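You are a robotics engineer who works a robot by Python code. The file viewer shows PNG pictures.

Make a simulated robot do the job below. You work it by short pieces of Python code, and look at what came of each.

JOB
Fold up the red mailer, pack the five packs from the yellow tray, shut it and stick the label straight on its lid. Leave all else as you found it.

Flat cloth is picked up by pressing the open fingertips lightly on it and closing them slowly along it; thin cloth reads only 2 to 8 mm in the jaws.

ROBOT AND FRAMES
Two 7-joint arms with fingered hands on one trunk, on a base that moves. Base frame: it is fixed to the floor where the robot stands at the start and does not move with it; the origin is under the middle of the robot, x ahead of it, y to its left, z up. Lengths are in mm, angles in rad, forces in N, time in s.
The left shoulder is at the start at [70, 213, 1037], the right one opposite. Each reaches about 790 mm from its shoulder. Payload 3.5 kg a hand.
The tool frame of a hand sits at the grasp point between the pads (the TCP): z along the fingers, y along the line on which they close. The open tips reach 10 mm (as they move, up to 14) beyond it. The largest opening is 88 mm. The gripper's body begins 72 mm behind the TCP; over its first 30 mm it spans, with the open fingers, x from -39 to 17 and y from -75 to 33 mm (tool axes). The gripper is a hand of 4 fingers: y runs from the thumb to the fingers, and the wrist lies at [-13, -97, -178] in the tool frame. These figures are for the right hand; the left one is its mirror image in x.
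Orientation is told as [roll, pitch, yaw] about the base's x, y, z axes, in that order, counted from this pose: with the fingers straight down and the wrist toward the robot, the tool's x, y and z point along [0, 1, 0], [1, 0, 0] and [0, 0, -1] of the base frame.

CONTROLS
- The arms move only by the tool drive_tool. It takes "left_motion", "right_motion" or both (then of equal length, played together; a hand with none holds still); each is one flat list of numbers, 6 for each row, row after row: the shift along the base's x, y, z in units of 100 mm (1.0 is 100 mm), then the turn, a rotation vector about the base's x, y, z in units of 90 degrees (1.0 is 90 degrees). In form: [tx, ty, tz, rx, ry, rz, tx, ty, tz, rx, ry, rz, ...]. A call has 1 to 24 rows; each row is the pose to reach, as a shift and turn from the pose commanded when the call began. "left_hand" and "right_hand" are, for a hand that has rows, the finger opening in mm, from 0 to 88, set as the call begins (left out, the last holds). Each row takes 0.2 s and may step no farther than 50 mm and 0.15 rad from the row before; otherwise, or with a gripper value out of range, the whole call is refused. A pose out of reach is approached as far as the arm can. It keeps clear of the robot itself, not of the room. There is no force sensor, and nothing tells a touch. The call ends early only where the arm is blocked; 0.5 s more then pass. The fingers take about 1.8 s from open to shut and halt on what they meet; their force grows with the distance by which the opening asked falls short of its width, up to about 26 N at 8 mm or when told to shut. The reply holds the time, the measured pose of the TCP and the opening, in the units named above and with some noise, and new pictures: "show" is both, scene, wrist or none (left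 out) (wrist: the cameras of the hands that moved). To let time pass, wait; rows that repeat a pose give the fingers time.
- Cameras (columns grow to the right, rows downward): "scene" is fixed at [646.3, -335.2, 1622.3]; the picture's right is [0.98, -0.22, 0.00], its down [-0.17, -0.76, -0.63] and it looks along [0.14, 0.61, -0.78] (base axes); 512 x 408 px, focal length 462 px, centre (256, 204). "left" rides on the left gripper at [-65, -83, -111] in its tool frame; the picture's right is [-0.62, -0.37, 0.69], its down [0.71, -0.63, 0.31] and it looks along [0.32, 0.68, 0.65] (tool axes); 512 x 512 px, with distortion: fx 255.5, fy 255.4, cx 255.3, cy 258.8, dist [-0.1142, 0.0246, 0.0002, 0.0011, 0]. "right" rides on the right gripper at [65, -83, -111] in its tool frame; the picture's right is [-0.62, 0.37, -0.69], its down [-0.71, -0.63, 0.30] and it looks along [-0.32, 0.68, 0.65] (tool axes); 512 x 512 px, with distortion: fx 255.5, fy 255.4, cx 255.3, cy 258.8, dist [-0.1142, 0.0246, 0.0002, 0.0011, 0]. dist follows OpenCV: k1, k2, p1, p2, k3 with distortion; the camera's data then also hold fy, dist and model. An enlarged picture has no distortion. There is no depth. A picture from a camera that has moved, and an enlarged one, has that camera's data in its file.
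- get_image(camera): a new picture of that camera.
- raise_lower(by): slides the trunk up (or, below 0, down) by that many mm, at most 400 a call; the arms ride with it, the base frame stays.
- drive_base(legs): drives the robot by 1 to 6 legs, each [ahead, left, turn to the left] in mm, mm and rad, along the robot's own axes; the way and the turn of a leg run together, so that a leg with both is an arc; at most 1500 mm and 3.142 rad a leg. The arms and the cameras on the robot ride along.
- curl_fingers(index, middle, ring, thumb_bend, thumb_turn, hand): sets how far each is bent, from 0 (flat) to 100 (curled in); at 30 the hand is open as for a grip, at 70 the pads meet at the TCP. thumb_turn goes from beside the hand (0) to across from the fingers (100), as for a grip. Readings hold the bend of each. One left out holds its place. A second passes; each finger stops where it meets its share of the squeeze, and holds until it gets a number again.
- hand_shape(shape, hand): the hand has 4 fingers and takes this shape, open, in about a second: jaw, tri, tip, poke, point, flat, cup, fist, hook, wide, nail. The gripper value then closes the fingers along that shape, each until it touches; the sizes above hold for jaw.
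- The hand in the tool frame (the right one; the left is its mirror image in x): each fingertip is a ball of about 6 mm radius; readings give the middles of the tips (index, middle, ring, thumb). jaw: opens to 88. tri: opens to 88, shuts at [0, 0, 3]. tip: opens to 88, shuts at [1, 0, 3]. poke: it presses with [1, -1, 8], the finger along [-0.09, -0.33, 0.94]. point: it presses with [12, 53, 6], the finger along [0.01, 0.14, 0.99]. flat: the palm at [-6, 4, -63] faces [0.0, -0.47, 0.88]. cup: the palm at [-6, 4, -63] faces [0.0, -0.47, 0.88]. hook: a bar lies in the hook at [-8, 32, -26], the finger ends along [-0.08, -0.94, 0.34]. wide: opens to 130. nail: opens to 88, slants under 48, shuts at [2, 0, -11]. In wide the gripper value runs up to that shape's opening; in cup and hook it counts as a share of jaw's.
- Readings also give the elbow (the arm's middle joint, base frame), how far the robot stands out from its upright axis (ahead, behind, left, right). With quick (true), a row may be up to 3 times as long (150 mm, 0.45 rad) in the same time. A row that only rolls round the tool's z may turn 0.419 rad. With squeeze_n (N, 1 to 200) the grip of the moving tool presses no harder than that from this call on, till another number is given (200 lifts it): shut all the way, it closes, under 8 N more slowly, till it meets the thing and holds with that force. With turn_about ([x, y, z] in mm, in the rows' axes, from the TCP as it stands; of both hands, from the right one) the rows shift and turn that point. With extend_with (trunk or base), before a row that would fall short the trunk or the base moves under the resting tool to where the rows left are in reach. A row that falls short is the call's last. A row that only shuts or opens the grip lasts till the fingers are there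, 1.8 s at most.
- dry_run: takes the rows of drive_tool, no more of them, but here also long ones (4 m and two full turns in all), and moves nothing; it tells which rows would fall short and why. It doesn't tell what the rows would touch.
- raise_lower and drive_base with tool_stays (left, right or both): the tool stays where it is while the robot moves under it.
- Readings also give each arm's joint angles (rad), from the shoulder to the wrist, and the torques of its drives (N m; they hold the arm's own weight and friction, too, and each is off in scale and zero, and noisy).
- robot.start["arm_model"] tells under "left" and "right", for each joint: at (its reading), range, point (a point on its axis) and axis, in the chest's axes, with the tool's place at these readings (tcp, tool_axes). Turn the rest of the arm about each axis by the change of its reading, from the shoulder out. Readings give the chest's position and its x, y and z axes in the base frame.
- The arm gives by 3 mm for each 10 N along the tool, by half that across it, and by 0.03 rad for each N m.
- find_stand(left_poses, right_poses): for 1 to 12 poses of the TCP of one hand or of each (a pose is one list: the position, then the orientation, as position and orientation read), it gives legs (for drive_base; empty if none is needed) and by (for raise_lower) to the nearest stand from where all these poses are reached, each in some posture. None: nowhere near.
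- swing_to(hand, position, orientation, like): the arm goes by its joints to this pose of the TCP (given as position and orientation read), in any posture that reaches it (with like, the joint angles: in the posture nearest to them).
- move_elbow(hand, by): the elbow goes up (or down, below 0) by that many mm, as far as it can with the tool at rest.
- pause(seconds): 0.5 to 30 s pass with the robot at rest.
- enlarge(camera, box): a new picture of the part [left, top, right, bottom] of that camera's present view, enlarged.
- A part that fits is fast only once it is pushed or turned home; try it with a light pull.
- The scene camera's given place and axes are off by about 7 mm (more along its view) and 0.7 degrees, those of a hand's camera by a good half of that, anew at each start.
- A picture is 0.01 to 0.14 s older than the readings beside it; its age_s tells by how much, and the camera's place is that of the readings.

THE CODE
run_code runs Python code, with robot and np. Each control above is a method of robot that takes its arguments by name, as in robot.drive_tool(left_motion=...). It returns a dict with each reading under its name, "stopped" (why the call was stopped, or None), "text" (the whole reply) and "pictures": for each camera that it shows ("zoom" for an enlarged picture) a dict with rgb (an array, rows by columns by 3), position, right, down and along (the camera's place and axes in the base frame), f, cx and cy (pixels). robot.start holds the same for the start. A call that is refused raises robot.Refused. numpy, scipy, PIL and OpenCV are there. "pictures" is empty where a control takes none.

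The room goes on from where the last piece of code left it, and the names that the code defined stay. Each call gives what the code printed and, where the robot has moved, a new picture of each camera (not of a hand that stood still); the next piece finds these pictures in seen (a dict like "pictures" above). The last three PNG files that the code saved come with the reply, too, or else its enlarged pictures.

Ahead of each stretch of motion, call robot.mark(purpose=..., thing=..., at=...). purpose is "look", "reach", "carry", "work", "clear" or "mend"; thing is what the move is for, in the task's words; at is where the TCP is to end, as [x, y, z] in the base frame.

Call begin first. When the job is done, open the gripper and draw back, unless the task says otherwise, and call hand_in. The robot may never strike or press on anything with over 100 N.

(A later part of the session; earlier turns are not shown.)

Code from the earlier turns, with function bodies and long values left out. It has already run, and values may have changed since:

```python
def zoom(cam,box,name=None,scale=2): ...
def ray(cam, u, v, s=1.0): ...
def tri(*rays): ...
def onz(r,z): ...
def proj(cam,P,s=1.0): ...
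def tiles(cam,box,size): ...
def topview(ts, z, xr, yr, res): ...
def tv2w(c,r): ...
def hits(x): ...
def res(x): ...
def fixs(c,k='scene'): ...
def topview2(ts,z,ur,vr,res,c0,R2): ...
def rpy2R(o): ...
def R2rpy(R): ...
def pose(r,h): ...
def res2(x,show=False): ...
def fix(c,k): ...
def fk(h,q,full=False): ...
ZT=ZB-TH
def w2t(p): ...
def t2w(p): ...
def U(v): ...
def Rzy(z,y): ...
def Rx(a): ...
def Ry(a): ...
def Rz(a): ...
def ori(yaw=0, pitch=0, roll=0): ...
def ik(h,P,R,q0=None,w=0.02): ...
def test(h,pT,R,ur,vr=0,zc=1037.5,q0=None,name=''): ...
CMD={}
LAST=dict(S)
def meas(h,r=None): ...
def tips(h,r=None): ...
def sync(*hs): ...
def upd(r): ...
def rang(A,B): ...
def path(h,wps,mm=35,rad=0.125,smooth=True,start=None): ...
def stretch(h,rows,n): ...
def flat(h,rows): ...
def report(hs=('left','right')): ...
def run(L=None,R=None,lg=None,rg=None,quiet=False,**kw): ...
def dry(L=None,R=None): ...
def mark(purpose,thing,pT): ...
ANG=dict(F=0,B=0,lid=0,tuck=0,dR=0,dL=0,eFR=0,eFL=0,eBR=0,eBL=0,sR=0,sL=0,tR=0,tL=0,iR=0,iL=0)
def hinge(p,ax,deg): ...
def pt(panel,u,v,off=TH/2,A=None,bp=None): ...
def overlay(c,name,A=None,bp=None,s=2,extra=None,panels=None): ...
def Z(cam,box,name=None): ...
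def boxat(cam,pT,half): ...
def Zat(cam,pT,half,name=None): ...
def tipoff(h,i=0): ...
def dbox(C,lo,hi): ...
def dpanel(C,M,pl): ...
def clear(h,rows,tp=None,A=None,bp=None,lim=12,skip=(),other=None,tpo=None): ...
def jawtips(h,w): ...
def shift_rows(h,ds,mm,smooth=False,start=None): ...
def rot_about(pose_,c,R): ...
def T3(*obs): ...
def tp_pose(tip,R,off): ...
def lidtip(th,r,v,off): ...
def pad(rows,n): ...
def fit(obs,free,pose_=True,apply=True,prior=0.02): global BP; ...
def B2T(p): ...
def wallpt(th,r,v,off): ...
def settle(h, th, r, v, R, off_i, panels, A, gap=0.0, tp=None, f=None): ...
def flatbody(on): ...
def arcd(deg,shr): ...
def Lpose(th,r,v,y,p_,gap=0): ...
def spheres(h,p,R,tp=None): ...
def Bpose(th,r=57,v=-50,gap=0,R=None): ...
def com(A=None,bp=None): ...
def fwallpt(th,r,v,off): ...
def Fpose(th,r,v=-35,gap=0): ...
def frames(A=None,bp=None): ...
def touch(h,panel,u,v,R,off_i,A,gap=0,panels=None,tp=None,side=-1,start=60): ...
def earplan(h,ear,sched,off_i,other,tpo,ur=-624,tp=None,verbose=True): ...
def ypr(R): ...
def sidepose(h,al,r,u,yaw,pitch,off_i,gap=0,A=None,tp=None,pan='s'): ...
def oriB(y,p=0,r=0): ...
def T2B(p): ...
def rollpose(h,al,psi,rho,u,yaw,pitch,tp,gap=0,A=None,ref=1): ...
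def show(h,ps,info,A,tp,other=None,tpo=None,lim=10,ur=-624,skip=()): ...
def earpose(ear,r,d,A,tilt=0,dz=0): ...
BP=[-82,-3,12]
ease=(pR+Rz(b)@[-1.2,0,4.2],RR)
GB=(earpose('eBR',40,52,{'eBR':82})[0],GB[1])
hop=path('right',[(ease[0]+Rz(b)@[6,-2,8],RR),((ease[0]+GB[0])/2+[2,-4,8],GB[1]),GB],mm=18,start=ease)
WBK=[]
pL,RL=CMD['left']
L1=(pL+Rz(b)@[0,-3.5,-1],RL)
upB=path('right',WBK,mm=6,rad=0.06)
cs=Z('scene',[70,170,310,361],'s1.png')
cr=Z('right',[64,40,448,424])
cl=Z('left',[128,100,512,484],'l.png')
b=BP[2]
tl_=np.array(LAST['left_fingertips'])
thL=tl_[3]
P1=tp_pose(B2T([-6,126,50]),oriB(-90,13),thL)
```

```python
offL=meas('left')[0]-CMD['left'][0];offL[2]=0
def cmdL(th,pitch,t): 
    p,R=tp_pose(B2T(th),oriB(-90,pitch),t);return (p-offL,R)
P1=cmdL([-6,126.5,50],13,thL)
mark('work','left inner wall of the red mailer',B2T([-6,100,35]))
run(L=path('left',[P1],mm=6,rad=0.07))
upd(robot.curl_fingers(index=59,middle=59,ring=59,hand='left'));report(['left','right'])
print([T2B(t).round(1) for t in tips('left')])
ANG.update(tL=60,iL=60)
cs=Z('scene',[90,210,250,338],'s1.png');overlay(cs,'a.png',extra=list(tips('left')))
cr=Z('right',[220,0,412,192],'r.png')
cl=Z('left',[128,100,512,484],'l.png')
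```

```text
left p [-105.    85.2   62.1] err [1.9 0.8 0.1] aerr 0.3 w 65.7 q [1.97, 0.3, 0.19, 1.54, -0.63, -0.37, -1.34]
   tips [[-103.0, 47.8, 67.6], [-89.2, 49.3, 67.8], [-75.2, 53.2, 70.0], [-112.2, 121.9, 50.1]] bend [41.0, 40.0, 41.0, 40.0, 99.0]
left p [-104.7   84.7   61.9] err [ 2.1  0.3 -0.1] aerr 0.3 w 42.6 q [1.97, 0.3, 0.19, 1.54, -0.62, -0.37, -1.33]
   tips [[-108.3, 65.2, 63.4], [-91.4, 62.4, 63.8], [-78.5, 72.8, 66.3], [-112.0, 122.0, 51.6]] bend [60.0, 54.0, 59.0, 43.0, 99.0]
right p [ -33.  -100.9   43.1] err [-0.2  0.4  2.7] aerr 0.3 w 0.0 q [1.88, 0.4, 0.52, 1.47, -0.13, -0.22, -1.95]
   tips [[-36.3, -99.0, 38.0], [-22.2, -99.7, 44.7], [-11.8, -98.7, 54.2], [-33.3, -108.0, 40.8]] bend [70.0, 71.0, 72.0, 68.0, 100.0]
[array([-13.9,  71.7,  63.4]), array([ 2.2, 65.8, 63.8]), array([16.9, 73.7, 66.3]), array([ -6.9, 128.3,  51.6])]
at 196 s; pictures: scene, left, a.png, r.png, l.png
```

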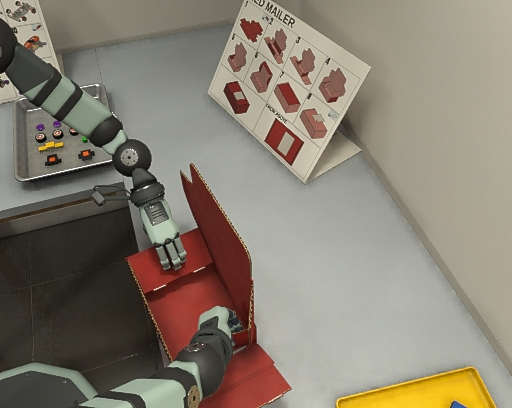

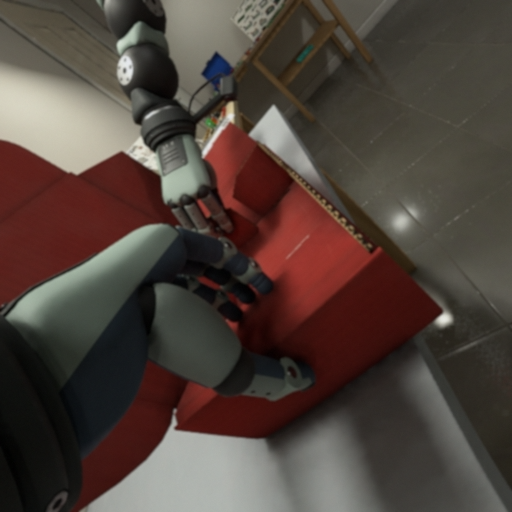

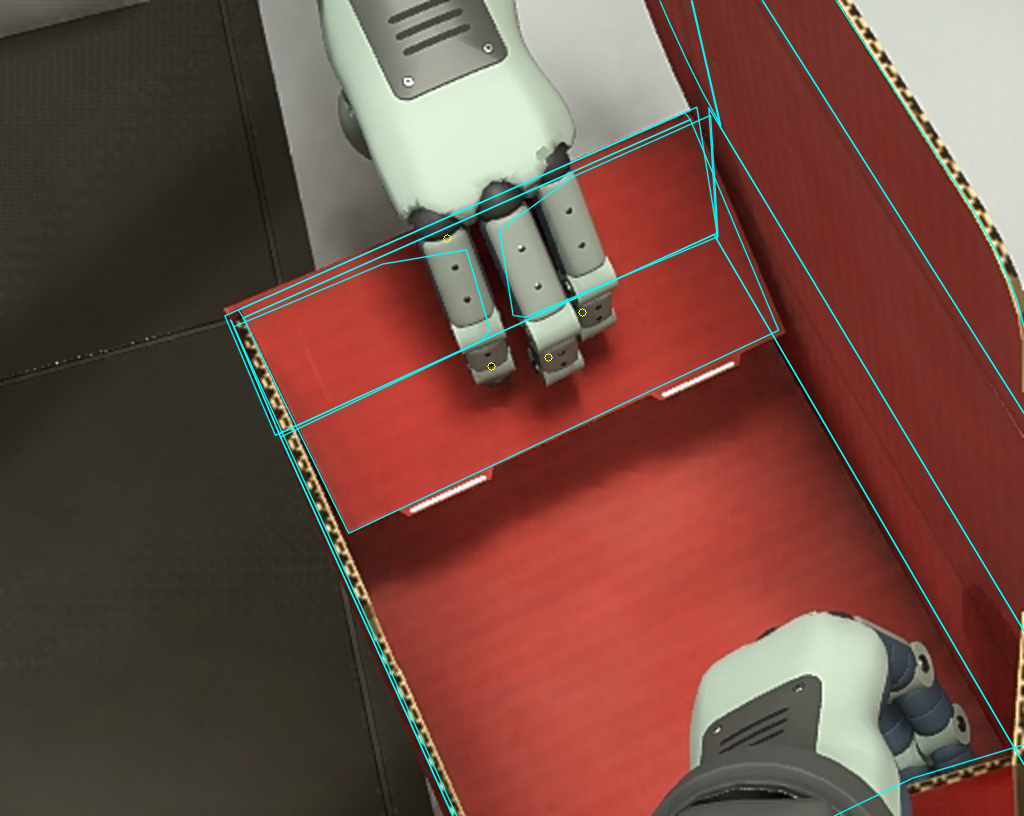

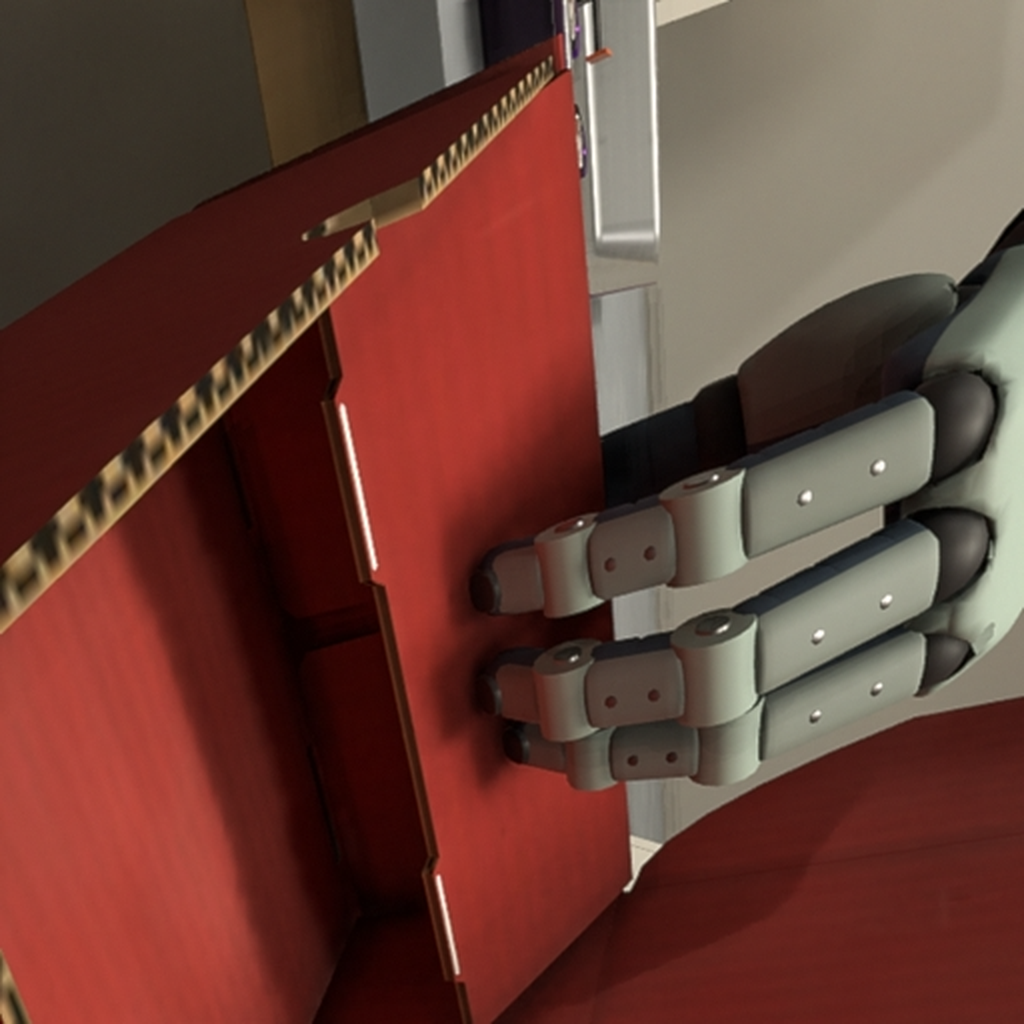

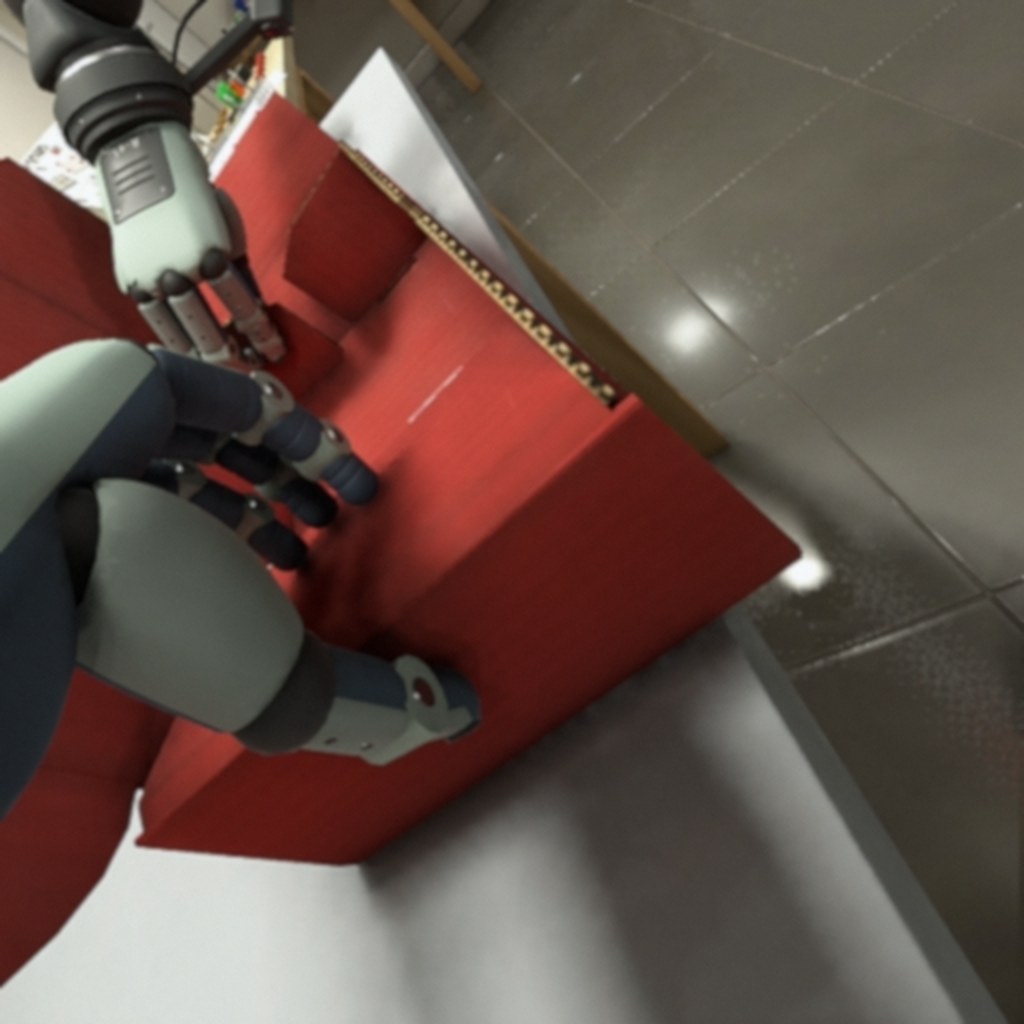

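```python
tl_=np.array(LAST['left_fingertips']);thL=tl_[3];offL=meas('left')[0]-CMD['left'][0];offL[2]=0
P2=cmdL([-6,126.5,43],-4,thL);print([T2B(P2[0]+offL+P2[1]@t).round(1) for t in tl_])
run(L=path('left',[P2],mm=6,rad=0.075))
print([T2B(t).round(1) for t in tips('left')])
ANG.update(tL=68,iL=68)
cs=Z('scene',[90,210,250,338],'s1.png');overlay(cs,'a.png',extra=list(tips('left')))
cr=Z('right',[220,0,412,192],'r.png')
cl=Z('left',[128,100,512,484],'l.png')
```

```text
[array([-13.3,  69. ,  37.8]), array([ 2.8, 63.2, 36.5]), array([17.5, 69.9, 41.1]), array([ -6. , 126.5,  43. ])]
left p [-102.6   83.7   43.1] err [3.  2.2 1.4] aerr 0.2 w 41.3 q [2.02, 0.09, 0.16, 1.51, -0.42, -0.38, -1.23]
   tips [[-106.1, 66.0, 41.6], [-89.4, 61.9, 37.9], [-76.3, 71.3, 42.6], [-110.1, 122.4, 44.4]] bend [62.0, 54.0, 59.0, 44.0, 99.0]
[array([-11.6,  72.1,  41.6]), array([ 4. , 65. , 37.9]), array([18.7, 71.7, 42.6]), array([ -4.9, 128.3,  44.4])]
at 198 s; pictures: scene, left, a.png, r.png, l.png
```

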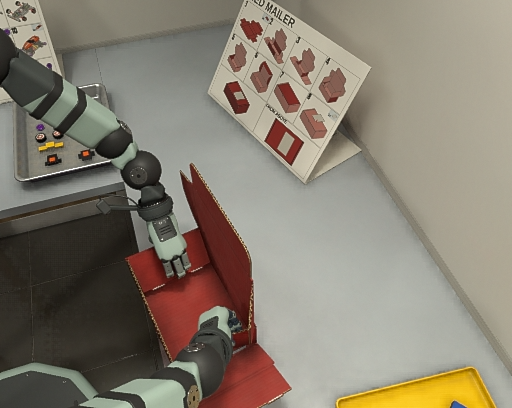

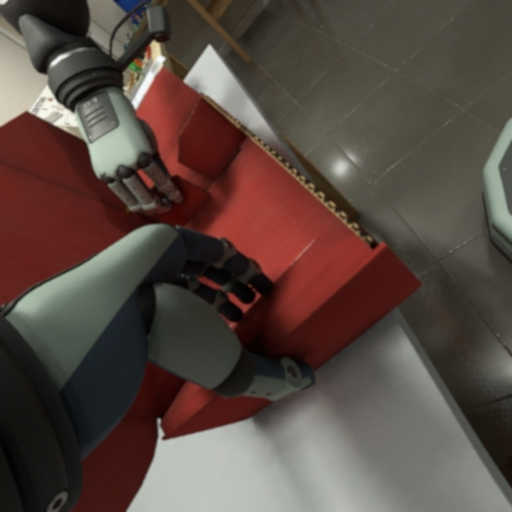

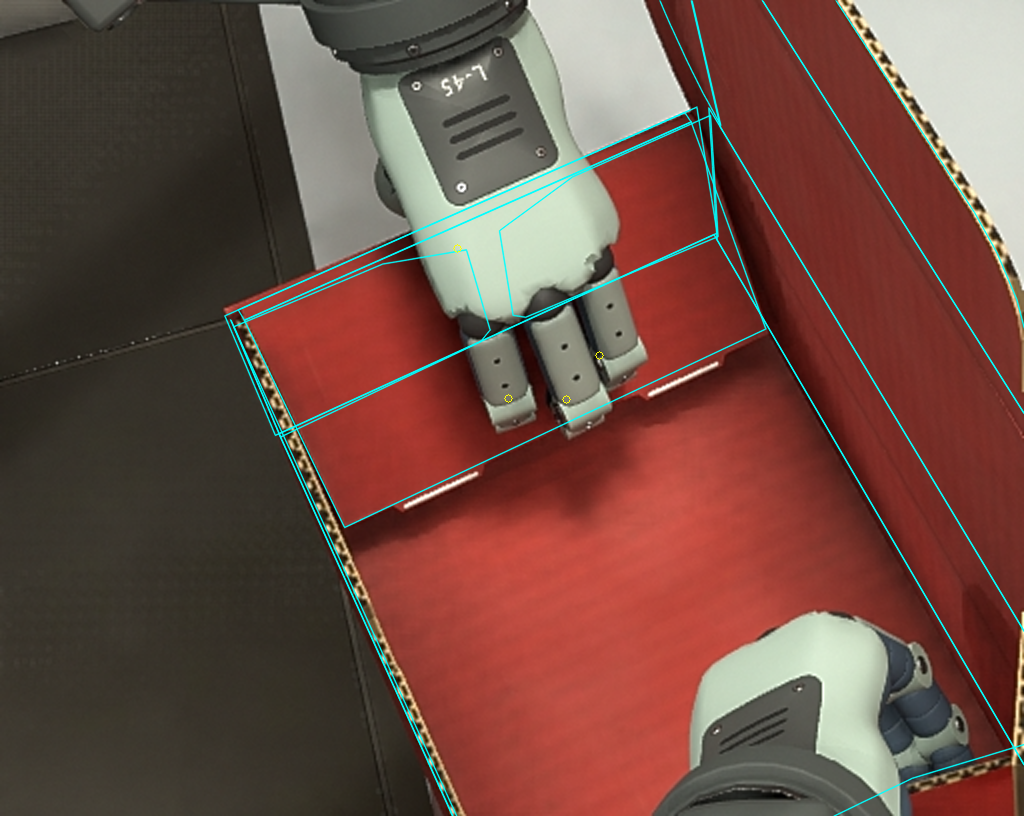

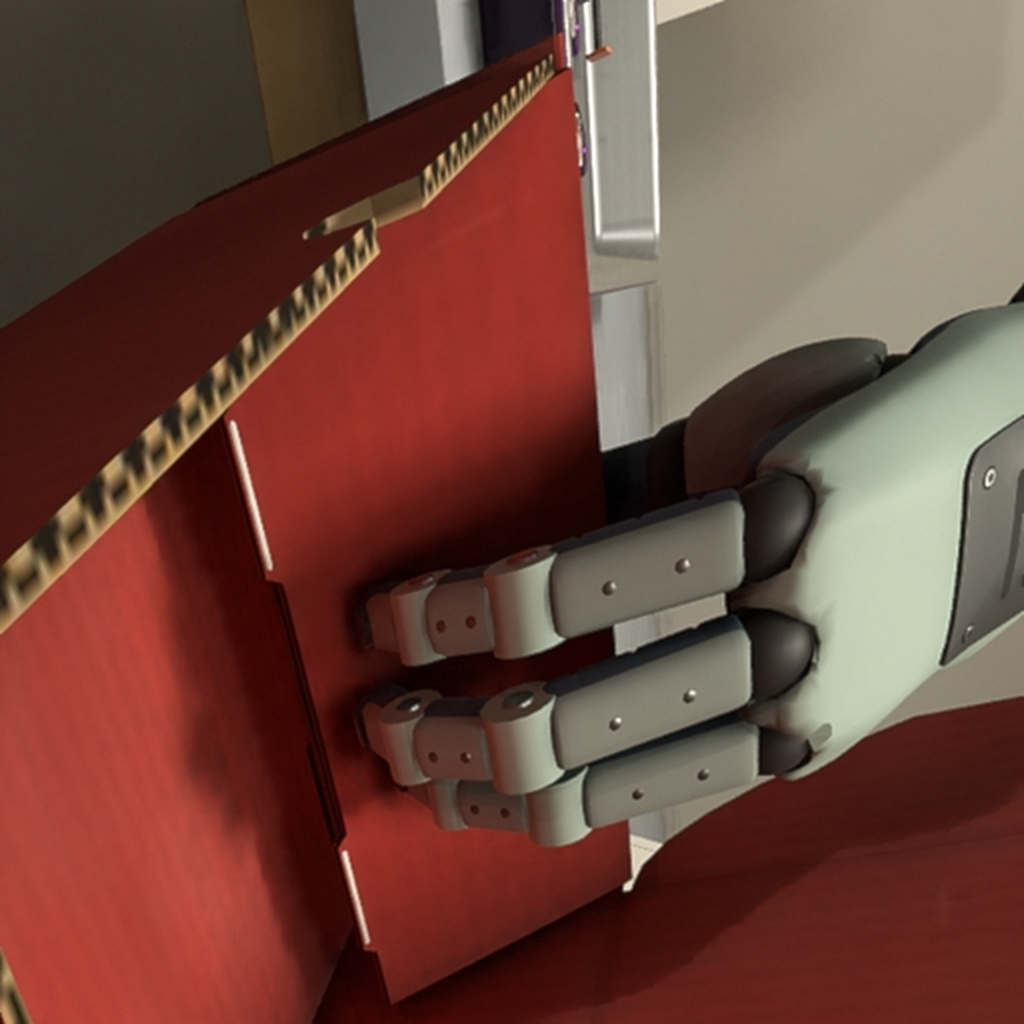

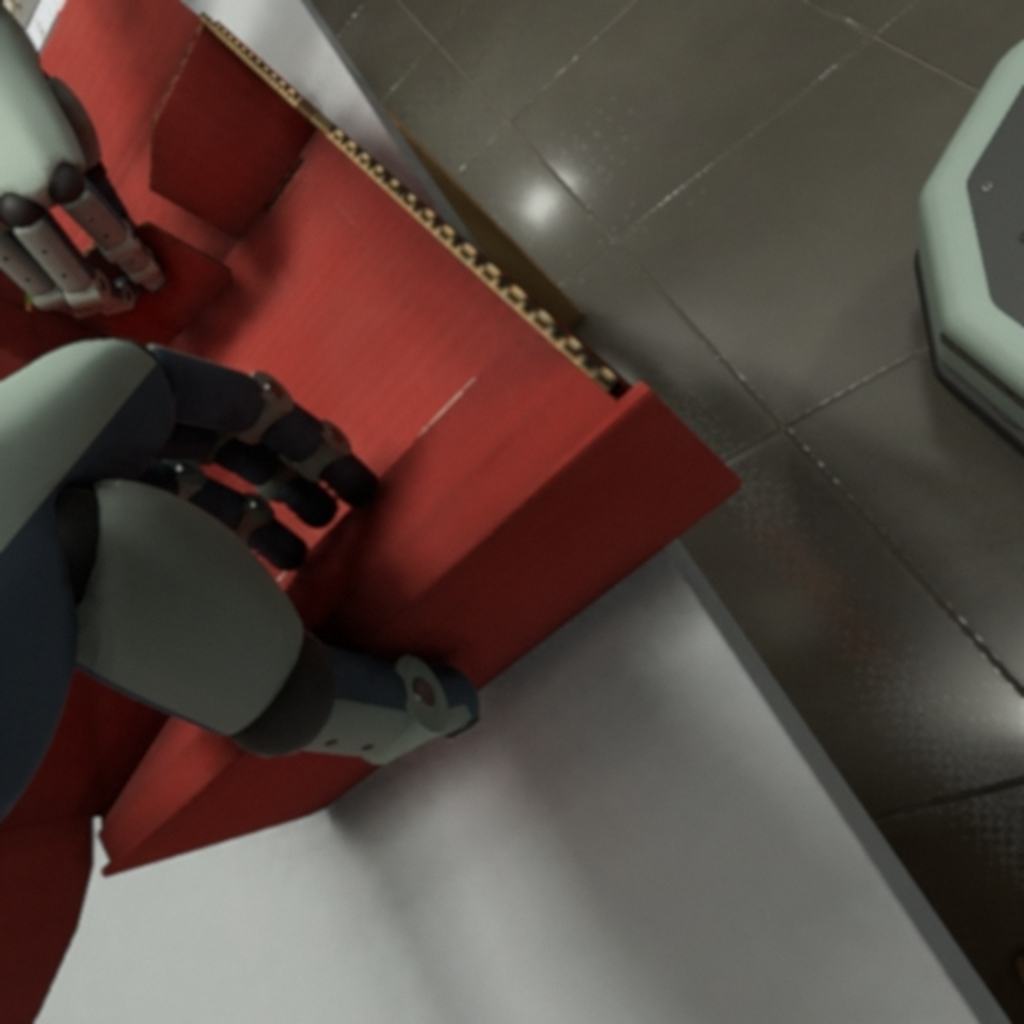

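```python
P3=(B2T([-6,116.5,27])-offL,oriB(-90,-8));print(P3[0]-CMD['left'][0])
rows=path('left',[P3],mm=8.2);print(len(rows))
mark('work','left inner wall of the red mailer',P3[0])
r=run(L=pad(rows,7),lg=0);print(r['text'][:600]);report(['right'])
print([T2B(t).round(1) for t in tips('left')])
ANG.update(tL=90,iL=90)
cs=Z('scene',[110,225,230,321],'s1.png')
cr=Z('right',[220,10,380,170],'r.png')
cl=Z('left',[128,100,512,484],'l.png')
```

```text
[ -5.5  28.9 -14.7]
5
left p [-108.4  108.9   26.5] err [ 2.6 -1.5 -0.5] aerr 0.3 w 14.7 q [2.01, 0.09, 0.11, 1.52, -0.4, -0.38, -1.25]
   tips [[-111.9, 99.2, 22.4], [-97.0, 101.1, 20.8], [-82.8, 99.5, 24.5], [-111.0, 123.4, 26.9]] bend [68.0, 66.0, 63.0, 59.0, 100.0]
t: 199.5
left_position: [575.6, 186.4, 807.8]
left_orientation: [0.005, 0.14, -1.272]
left_gripper_width: 14.7
left_shape: jaw
left_bend: [68.0, 66.0, 63.0, 59.0, 100.0]
left_fingertips: [[-5.2, 9.4, 2.8], [9.8, 10.5, 4.3], [23.4, 14.2, 0.1], [0.2, -14.6, 1.7]]
left_joint angles: [2.014, 0.086, 0.106, 1.522, -0.396, -0.379, -1.253]
left_joint torques: [15.95, 0.76, -0.43, -2.65, 0.35, -0.33, 0.02]
left_elbow: [394.1, 291.5, 1232.8]
right_position: [673.2, -15.3, 823.3]
right_orientation: [-0.436, 0.008, 1.674]
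right_gripper_width: 0.0
right_shape: wide
right_bend: [71.0, 71.0, 71.0, 67.0, 100.
right p [ -33.9 -102.4   42. ] err [-1.  -1.1  1.6] aerr 0.2 w 0.0 q [1.88, 0.39, 0.52, 1.47, -0.12, -0.22, -1.95]
   tips [[-37.1, -100.6, 37.3], [-24.3, -101.0, 42.2], [-13.2, -99.4, 51.4], [-32.6, -109.8, 40.4]] bend [71.0, 71.0, 71.0, 67.0, 100.0]
[array([-11. , 105.8,  22.4]), array([  4. , 104.9,  20.8]), array([ 17.6, 100.6,  24.5]), array([ -5.6, 129.4,  26.9])]
at 200 s; pictures: scene, left, s1.png, r.png, l.png
```

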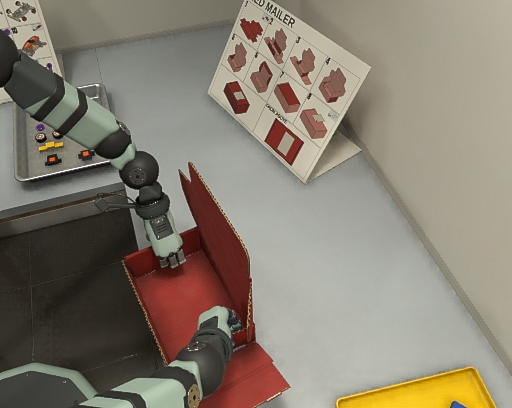

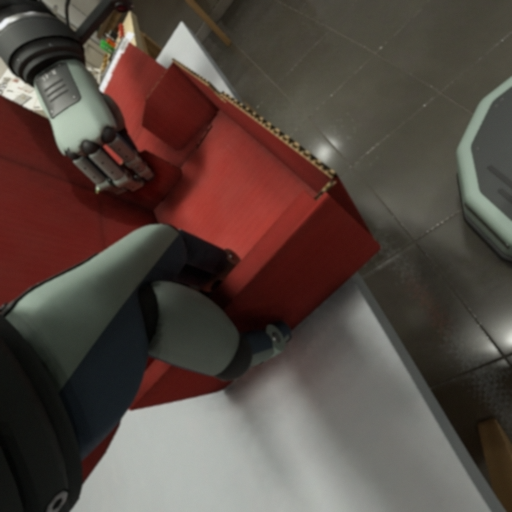

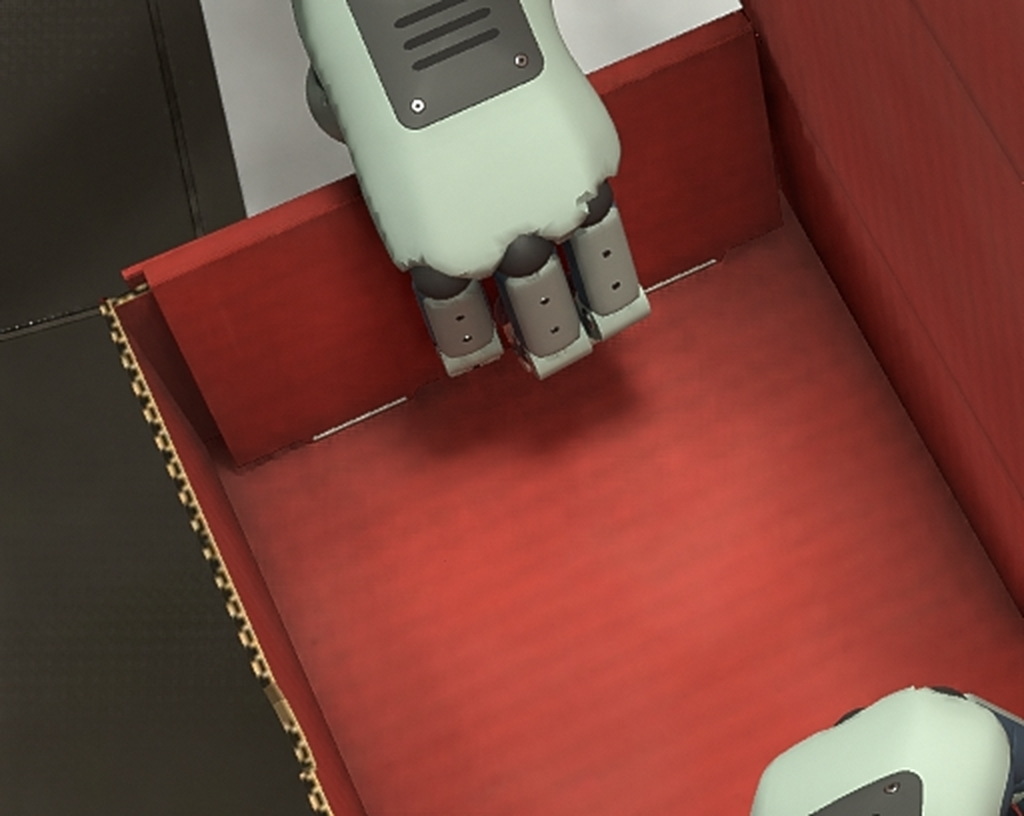

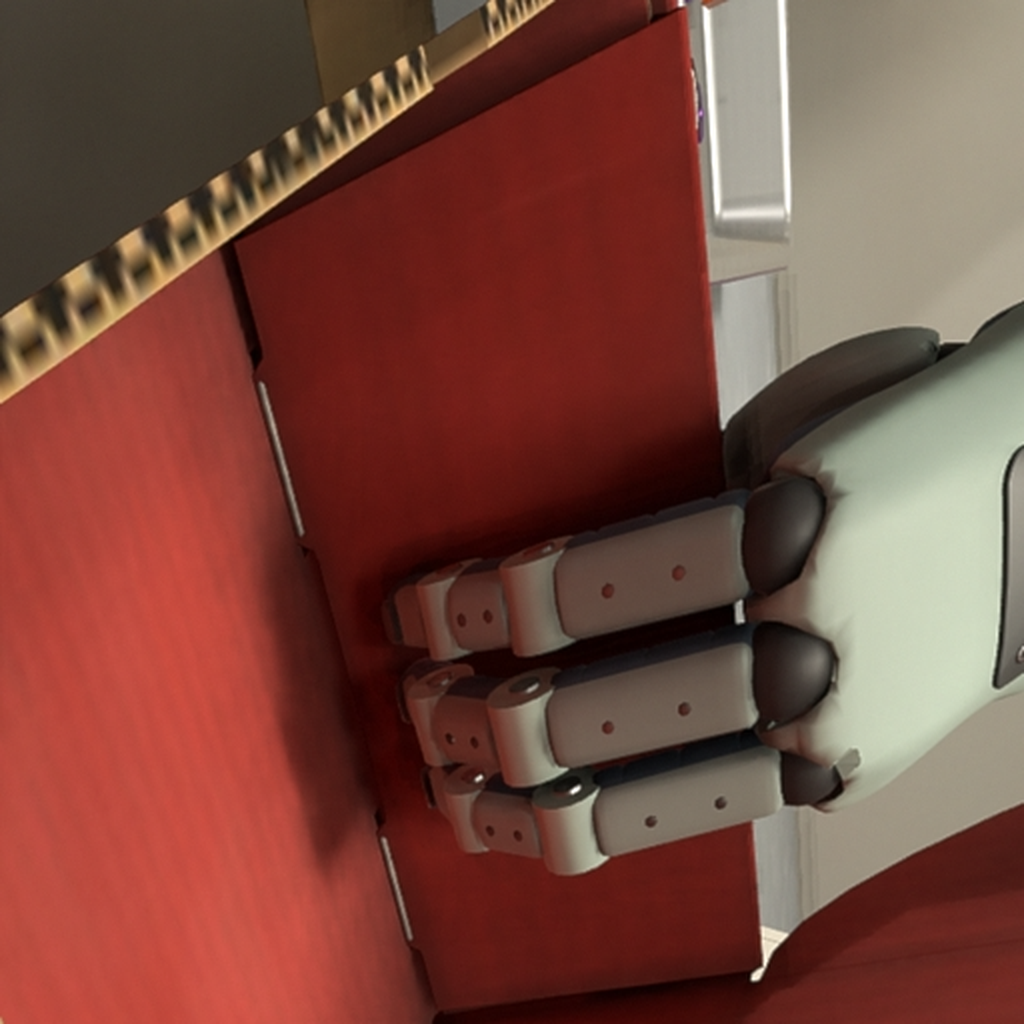

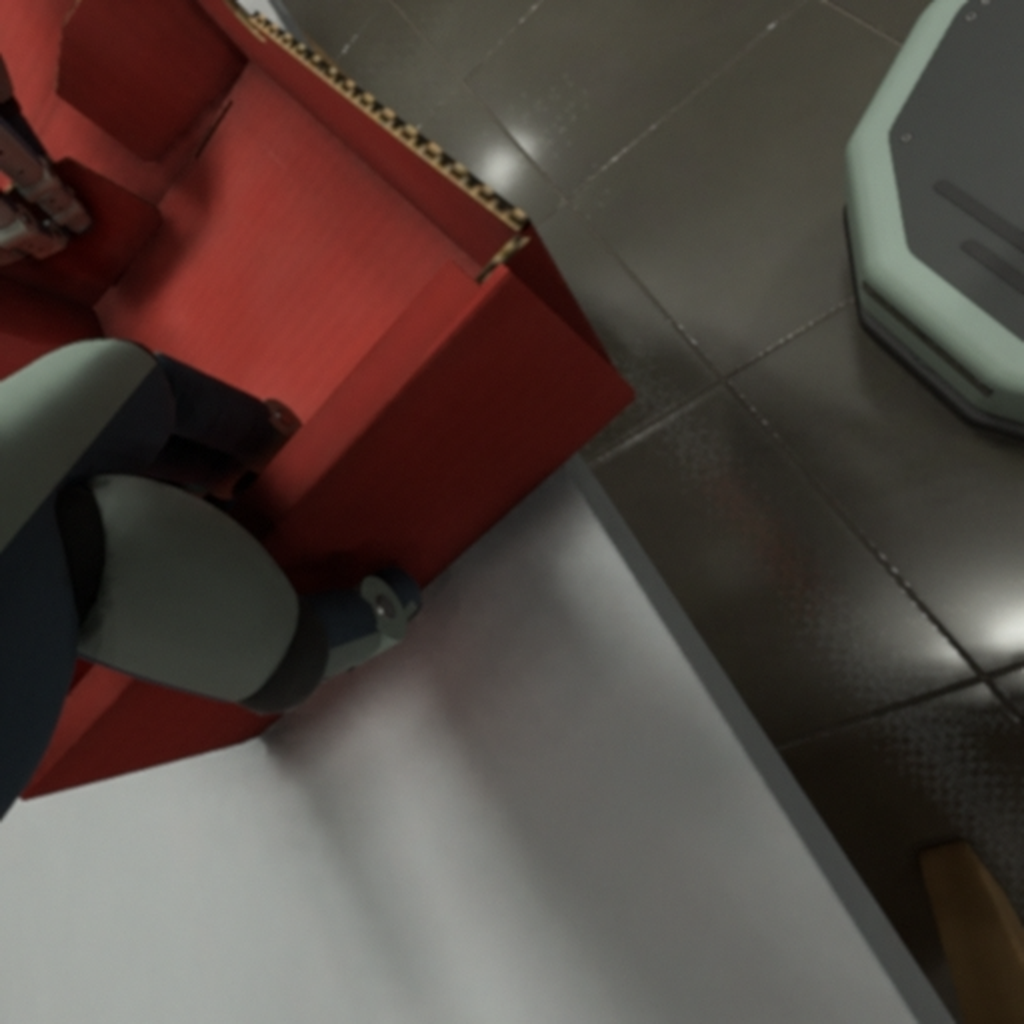

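```python
r=robot.get_image(camera='scene');print(r['text'][:300])
z1=Zat('scene',B2T([-40,110,2]),22,'a.png');z2=Zat('right',B2T([-40,110,2]),22,'b.png');z3=Zat('right',B2T([40,110,2]),22,'c.png')
ANG.update(F=83,sL=88,tL=75,iL=100)
fit([(cs,('iL',70.8,271.6),(783,225),-1.1),(cs,('iL',-70.8,271.6),(238,466),-1.1),(cs,('sL',-77.7,194),(122,272),-1.1),(cs,('F',-149.5,118.3),(103,303)),(cs,('iL',-73.2,200.4),(148,283),-1.1),
 (cr,('iL',-70.8,271.6),(235,241),-1.1),(cr,('iL',70.8,271.6),(435,1012),-1.1),(cr,('iL',-73.2,200.4),(683,8),-1.1),(cr,('iL',73.2,200.4),(757,973),-1.1),
 (cl,('sL',-77.7,120.7),(636,396),-1.1),(cl,('sL',-77.7,194),(508,266),-1.1),(cl,('sL',77.7,120.7),(264,739),-1.1),(cl,('sL',77.7,194),(22,798),-1.1),(cl,('F',-149.5,118.3),(527,219)),(cl,('base',76.5,-117.3),(100,320),1.1),(cl,('base',-76.5,-117.3),(247,63),1.1)],['sL','tL','iL','F'],prior=0.02)
print(T2B(pt('iL',0,274.6,0)),T2B(pt('iL',0,200.4,0)))
```

```text
taken
   iL 70.8 271.6 1.6;   iL -70.8 271.6 0.6;   sL -77.7 194 0.8;   F -149.5 118.3 1.5;   iL -73.2 200.4 1.0;   iL -70.8 271.6 1.3;   iL 70.8 271.6 1.2;   iL -73.2 200.4 0.2;   iL 73.2 200.4 2.9;   sL -77.7 120.7 0.6;   sL -77.7 194 0.7;   sL 77.7 120.7 3.3;   sL 77.7 194 0.9;   F -149.5 118.3 0.4;   base 76.5 -117.3 4.8;   base -76.5 -117.3 2.1;
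pose [-82.1   1.5  10.7] {'sL': 90.6, 'tL': 64.7, 'iL': 107.3, 'F': 84.0}
[  0.  104.6   3.5] [  0.  114.2  77.1]
at 200 s; pictures: a.png, b.png, c.png
```

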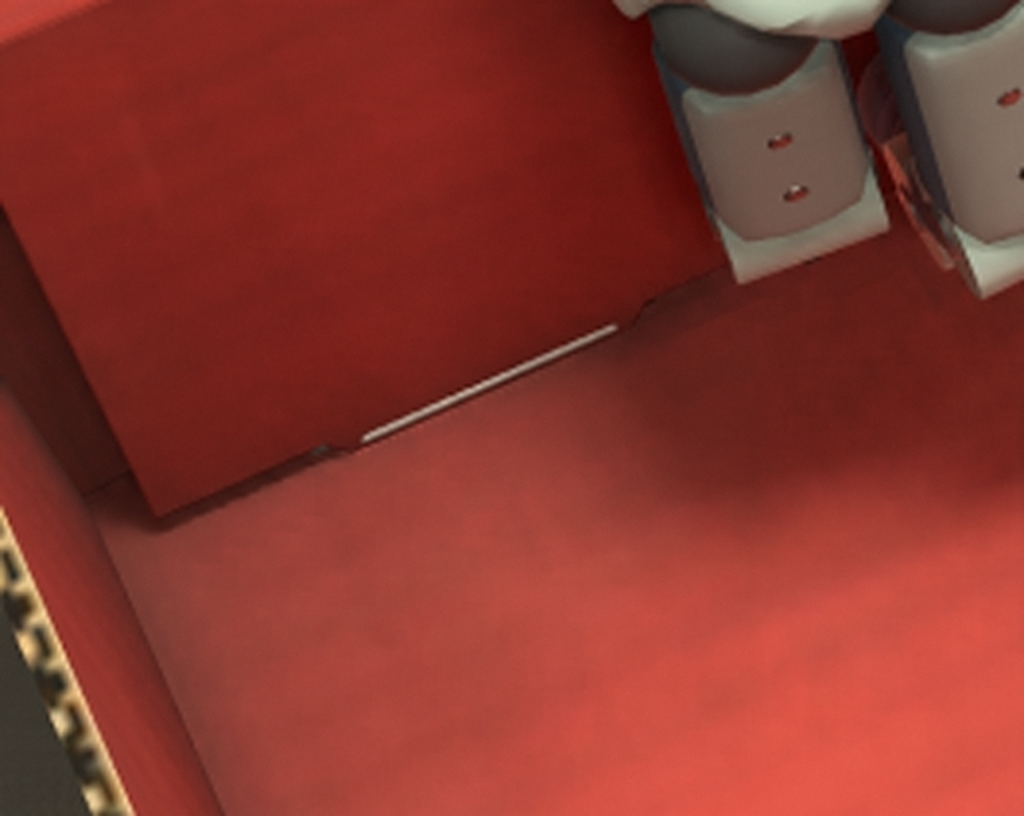

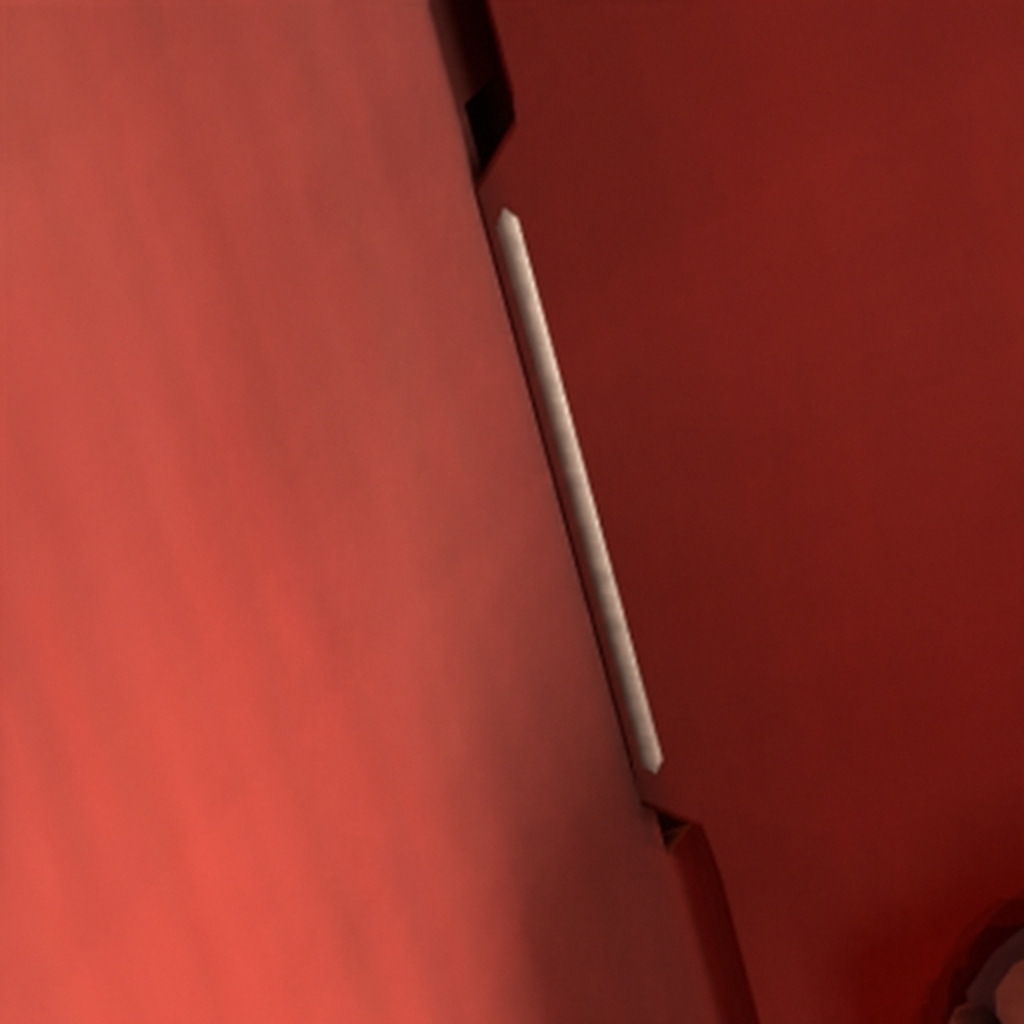

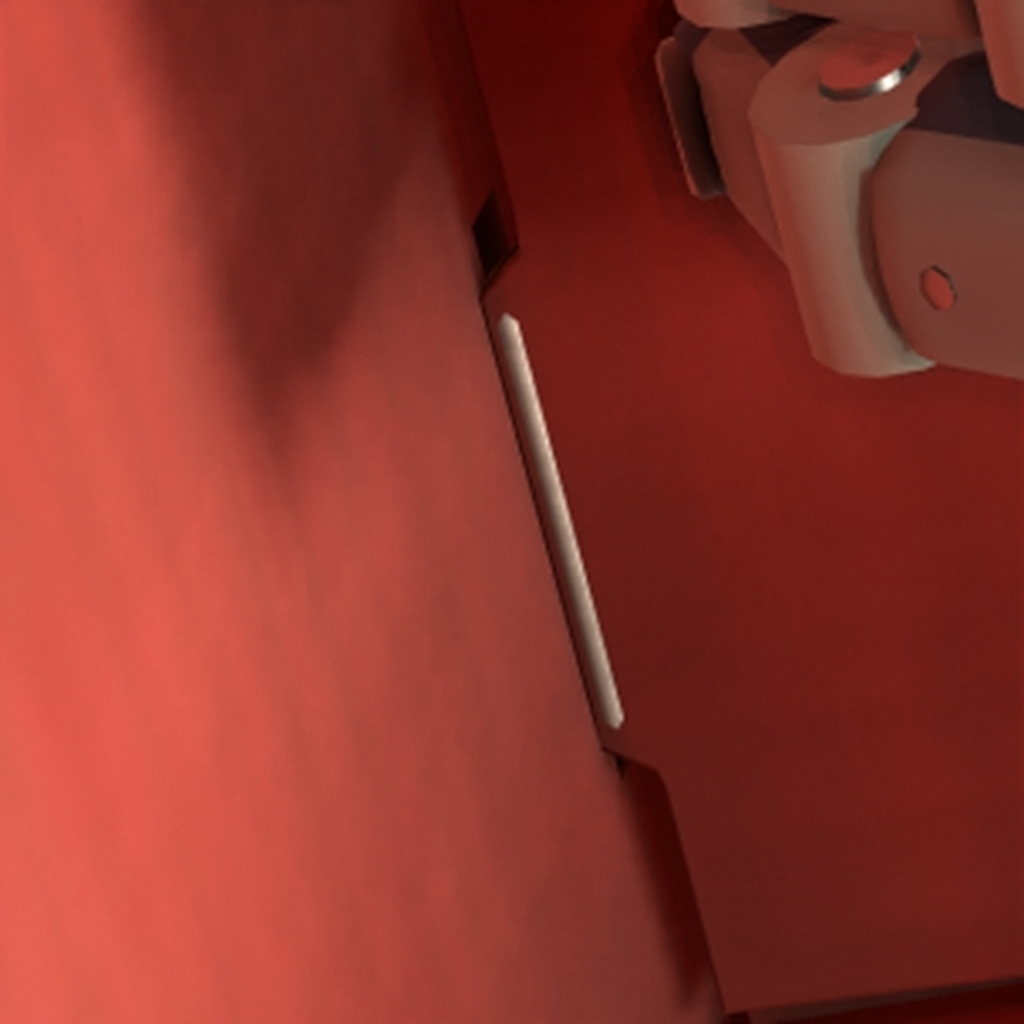

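```python
b=BP[2]
p,R=CMD['left'];P4=(p+Rz(b)@[0,1.5,0.5],oriB(-90,7))
mark('work','left inner wall of the red mailer',P4[0])
r=run(L=pad(path('left',[P4],rad=0.07),5),lg=0);print(LAST['left_fingertips']);report(['right'])
print([T2B(t).round(1) for t in tips('left')])
cs=Z('scene',[110,225,230,321],'a.png');z2=Zat('right',B2T([-40,110,2]),22,'b.png');cl=Z('left',[128,100,512,484],'c.png')
```

```text
left p [-109.8  110.2   27. ] err [ 1.6 -1.7 -0.5] aerr 0.4 w 3.1 q [1.93, 0.27, 0.13, 1.5, -0.59, -0.38, -1.36]
   tips [[-113.9, 105.5, 24.2], [-98.3, 107.8, 22.4], [-85.5, 106.8, 29.6], [-111.7, 120.3, 24.7]] bend [70.0, 69.0, 70.0, 62.0, 100.0]
[[-4.9, 3.5, 3.2], [10.9, 3.9, 5.1], [23.3, 8.0, -1.7], [0.0, -10.5, 1.1]]
right p [ -33.8 -102.3   41.9] err [-0.9 -1.   1.5] aerr 0.2 w 0.0 q [1.88, 0.39, 0.52, 1.47, -0.12, -0.23, -1.95]
   tips [[-37.0, -100.5, 37.2], [-24.0, -100.3, 42.9], [-13.1, -99.4, 51.3], [-32.5, -109.7, 40.3]] bend [71.0, 71.0, 71.0, 67.0, 100.0]
[array([-11.9, 108.1,  24.2]), array([  3.9, 107.5,  22.4]), array([ 16.2, 104.1,  29.6]), array([ -7. , 122.2,  24.7])]
at 201 s; pictures: scene, left, a.png, b.png, c.png
```

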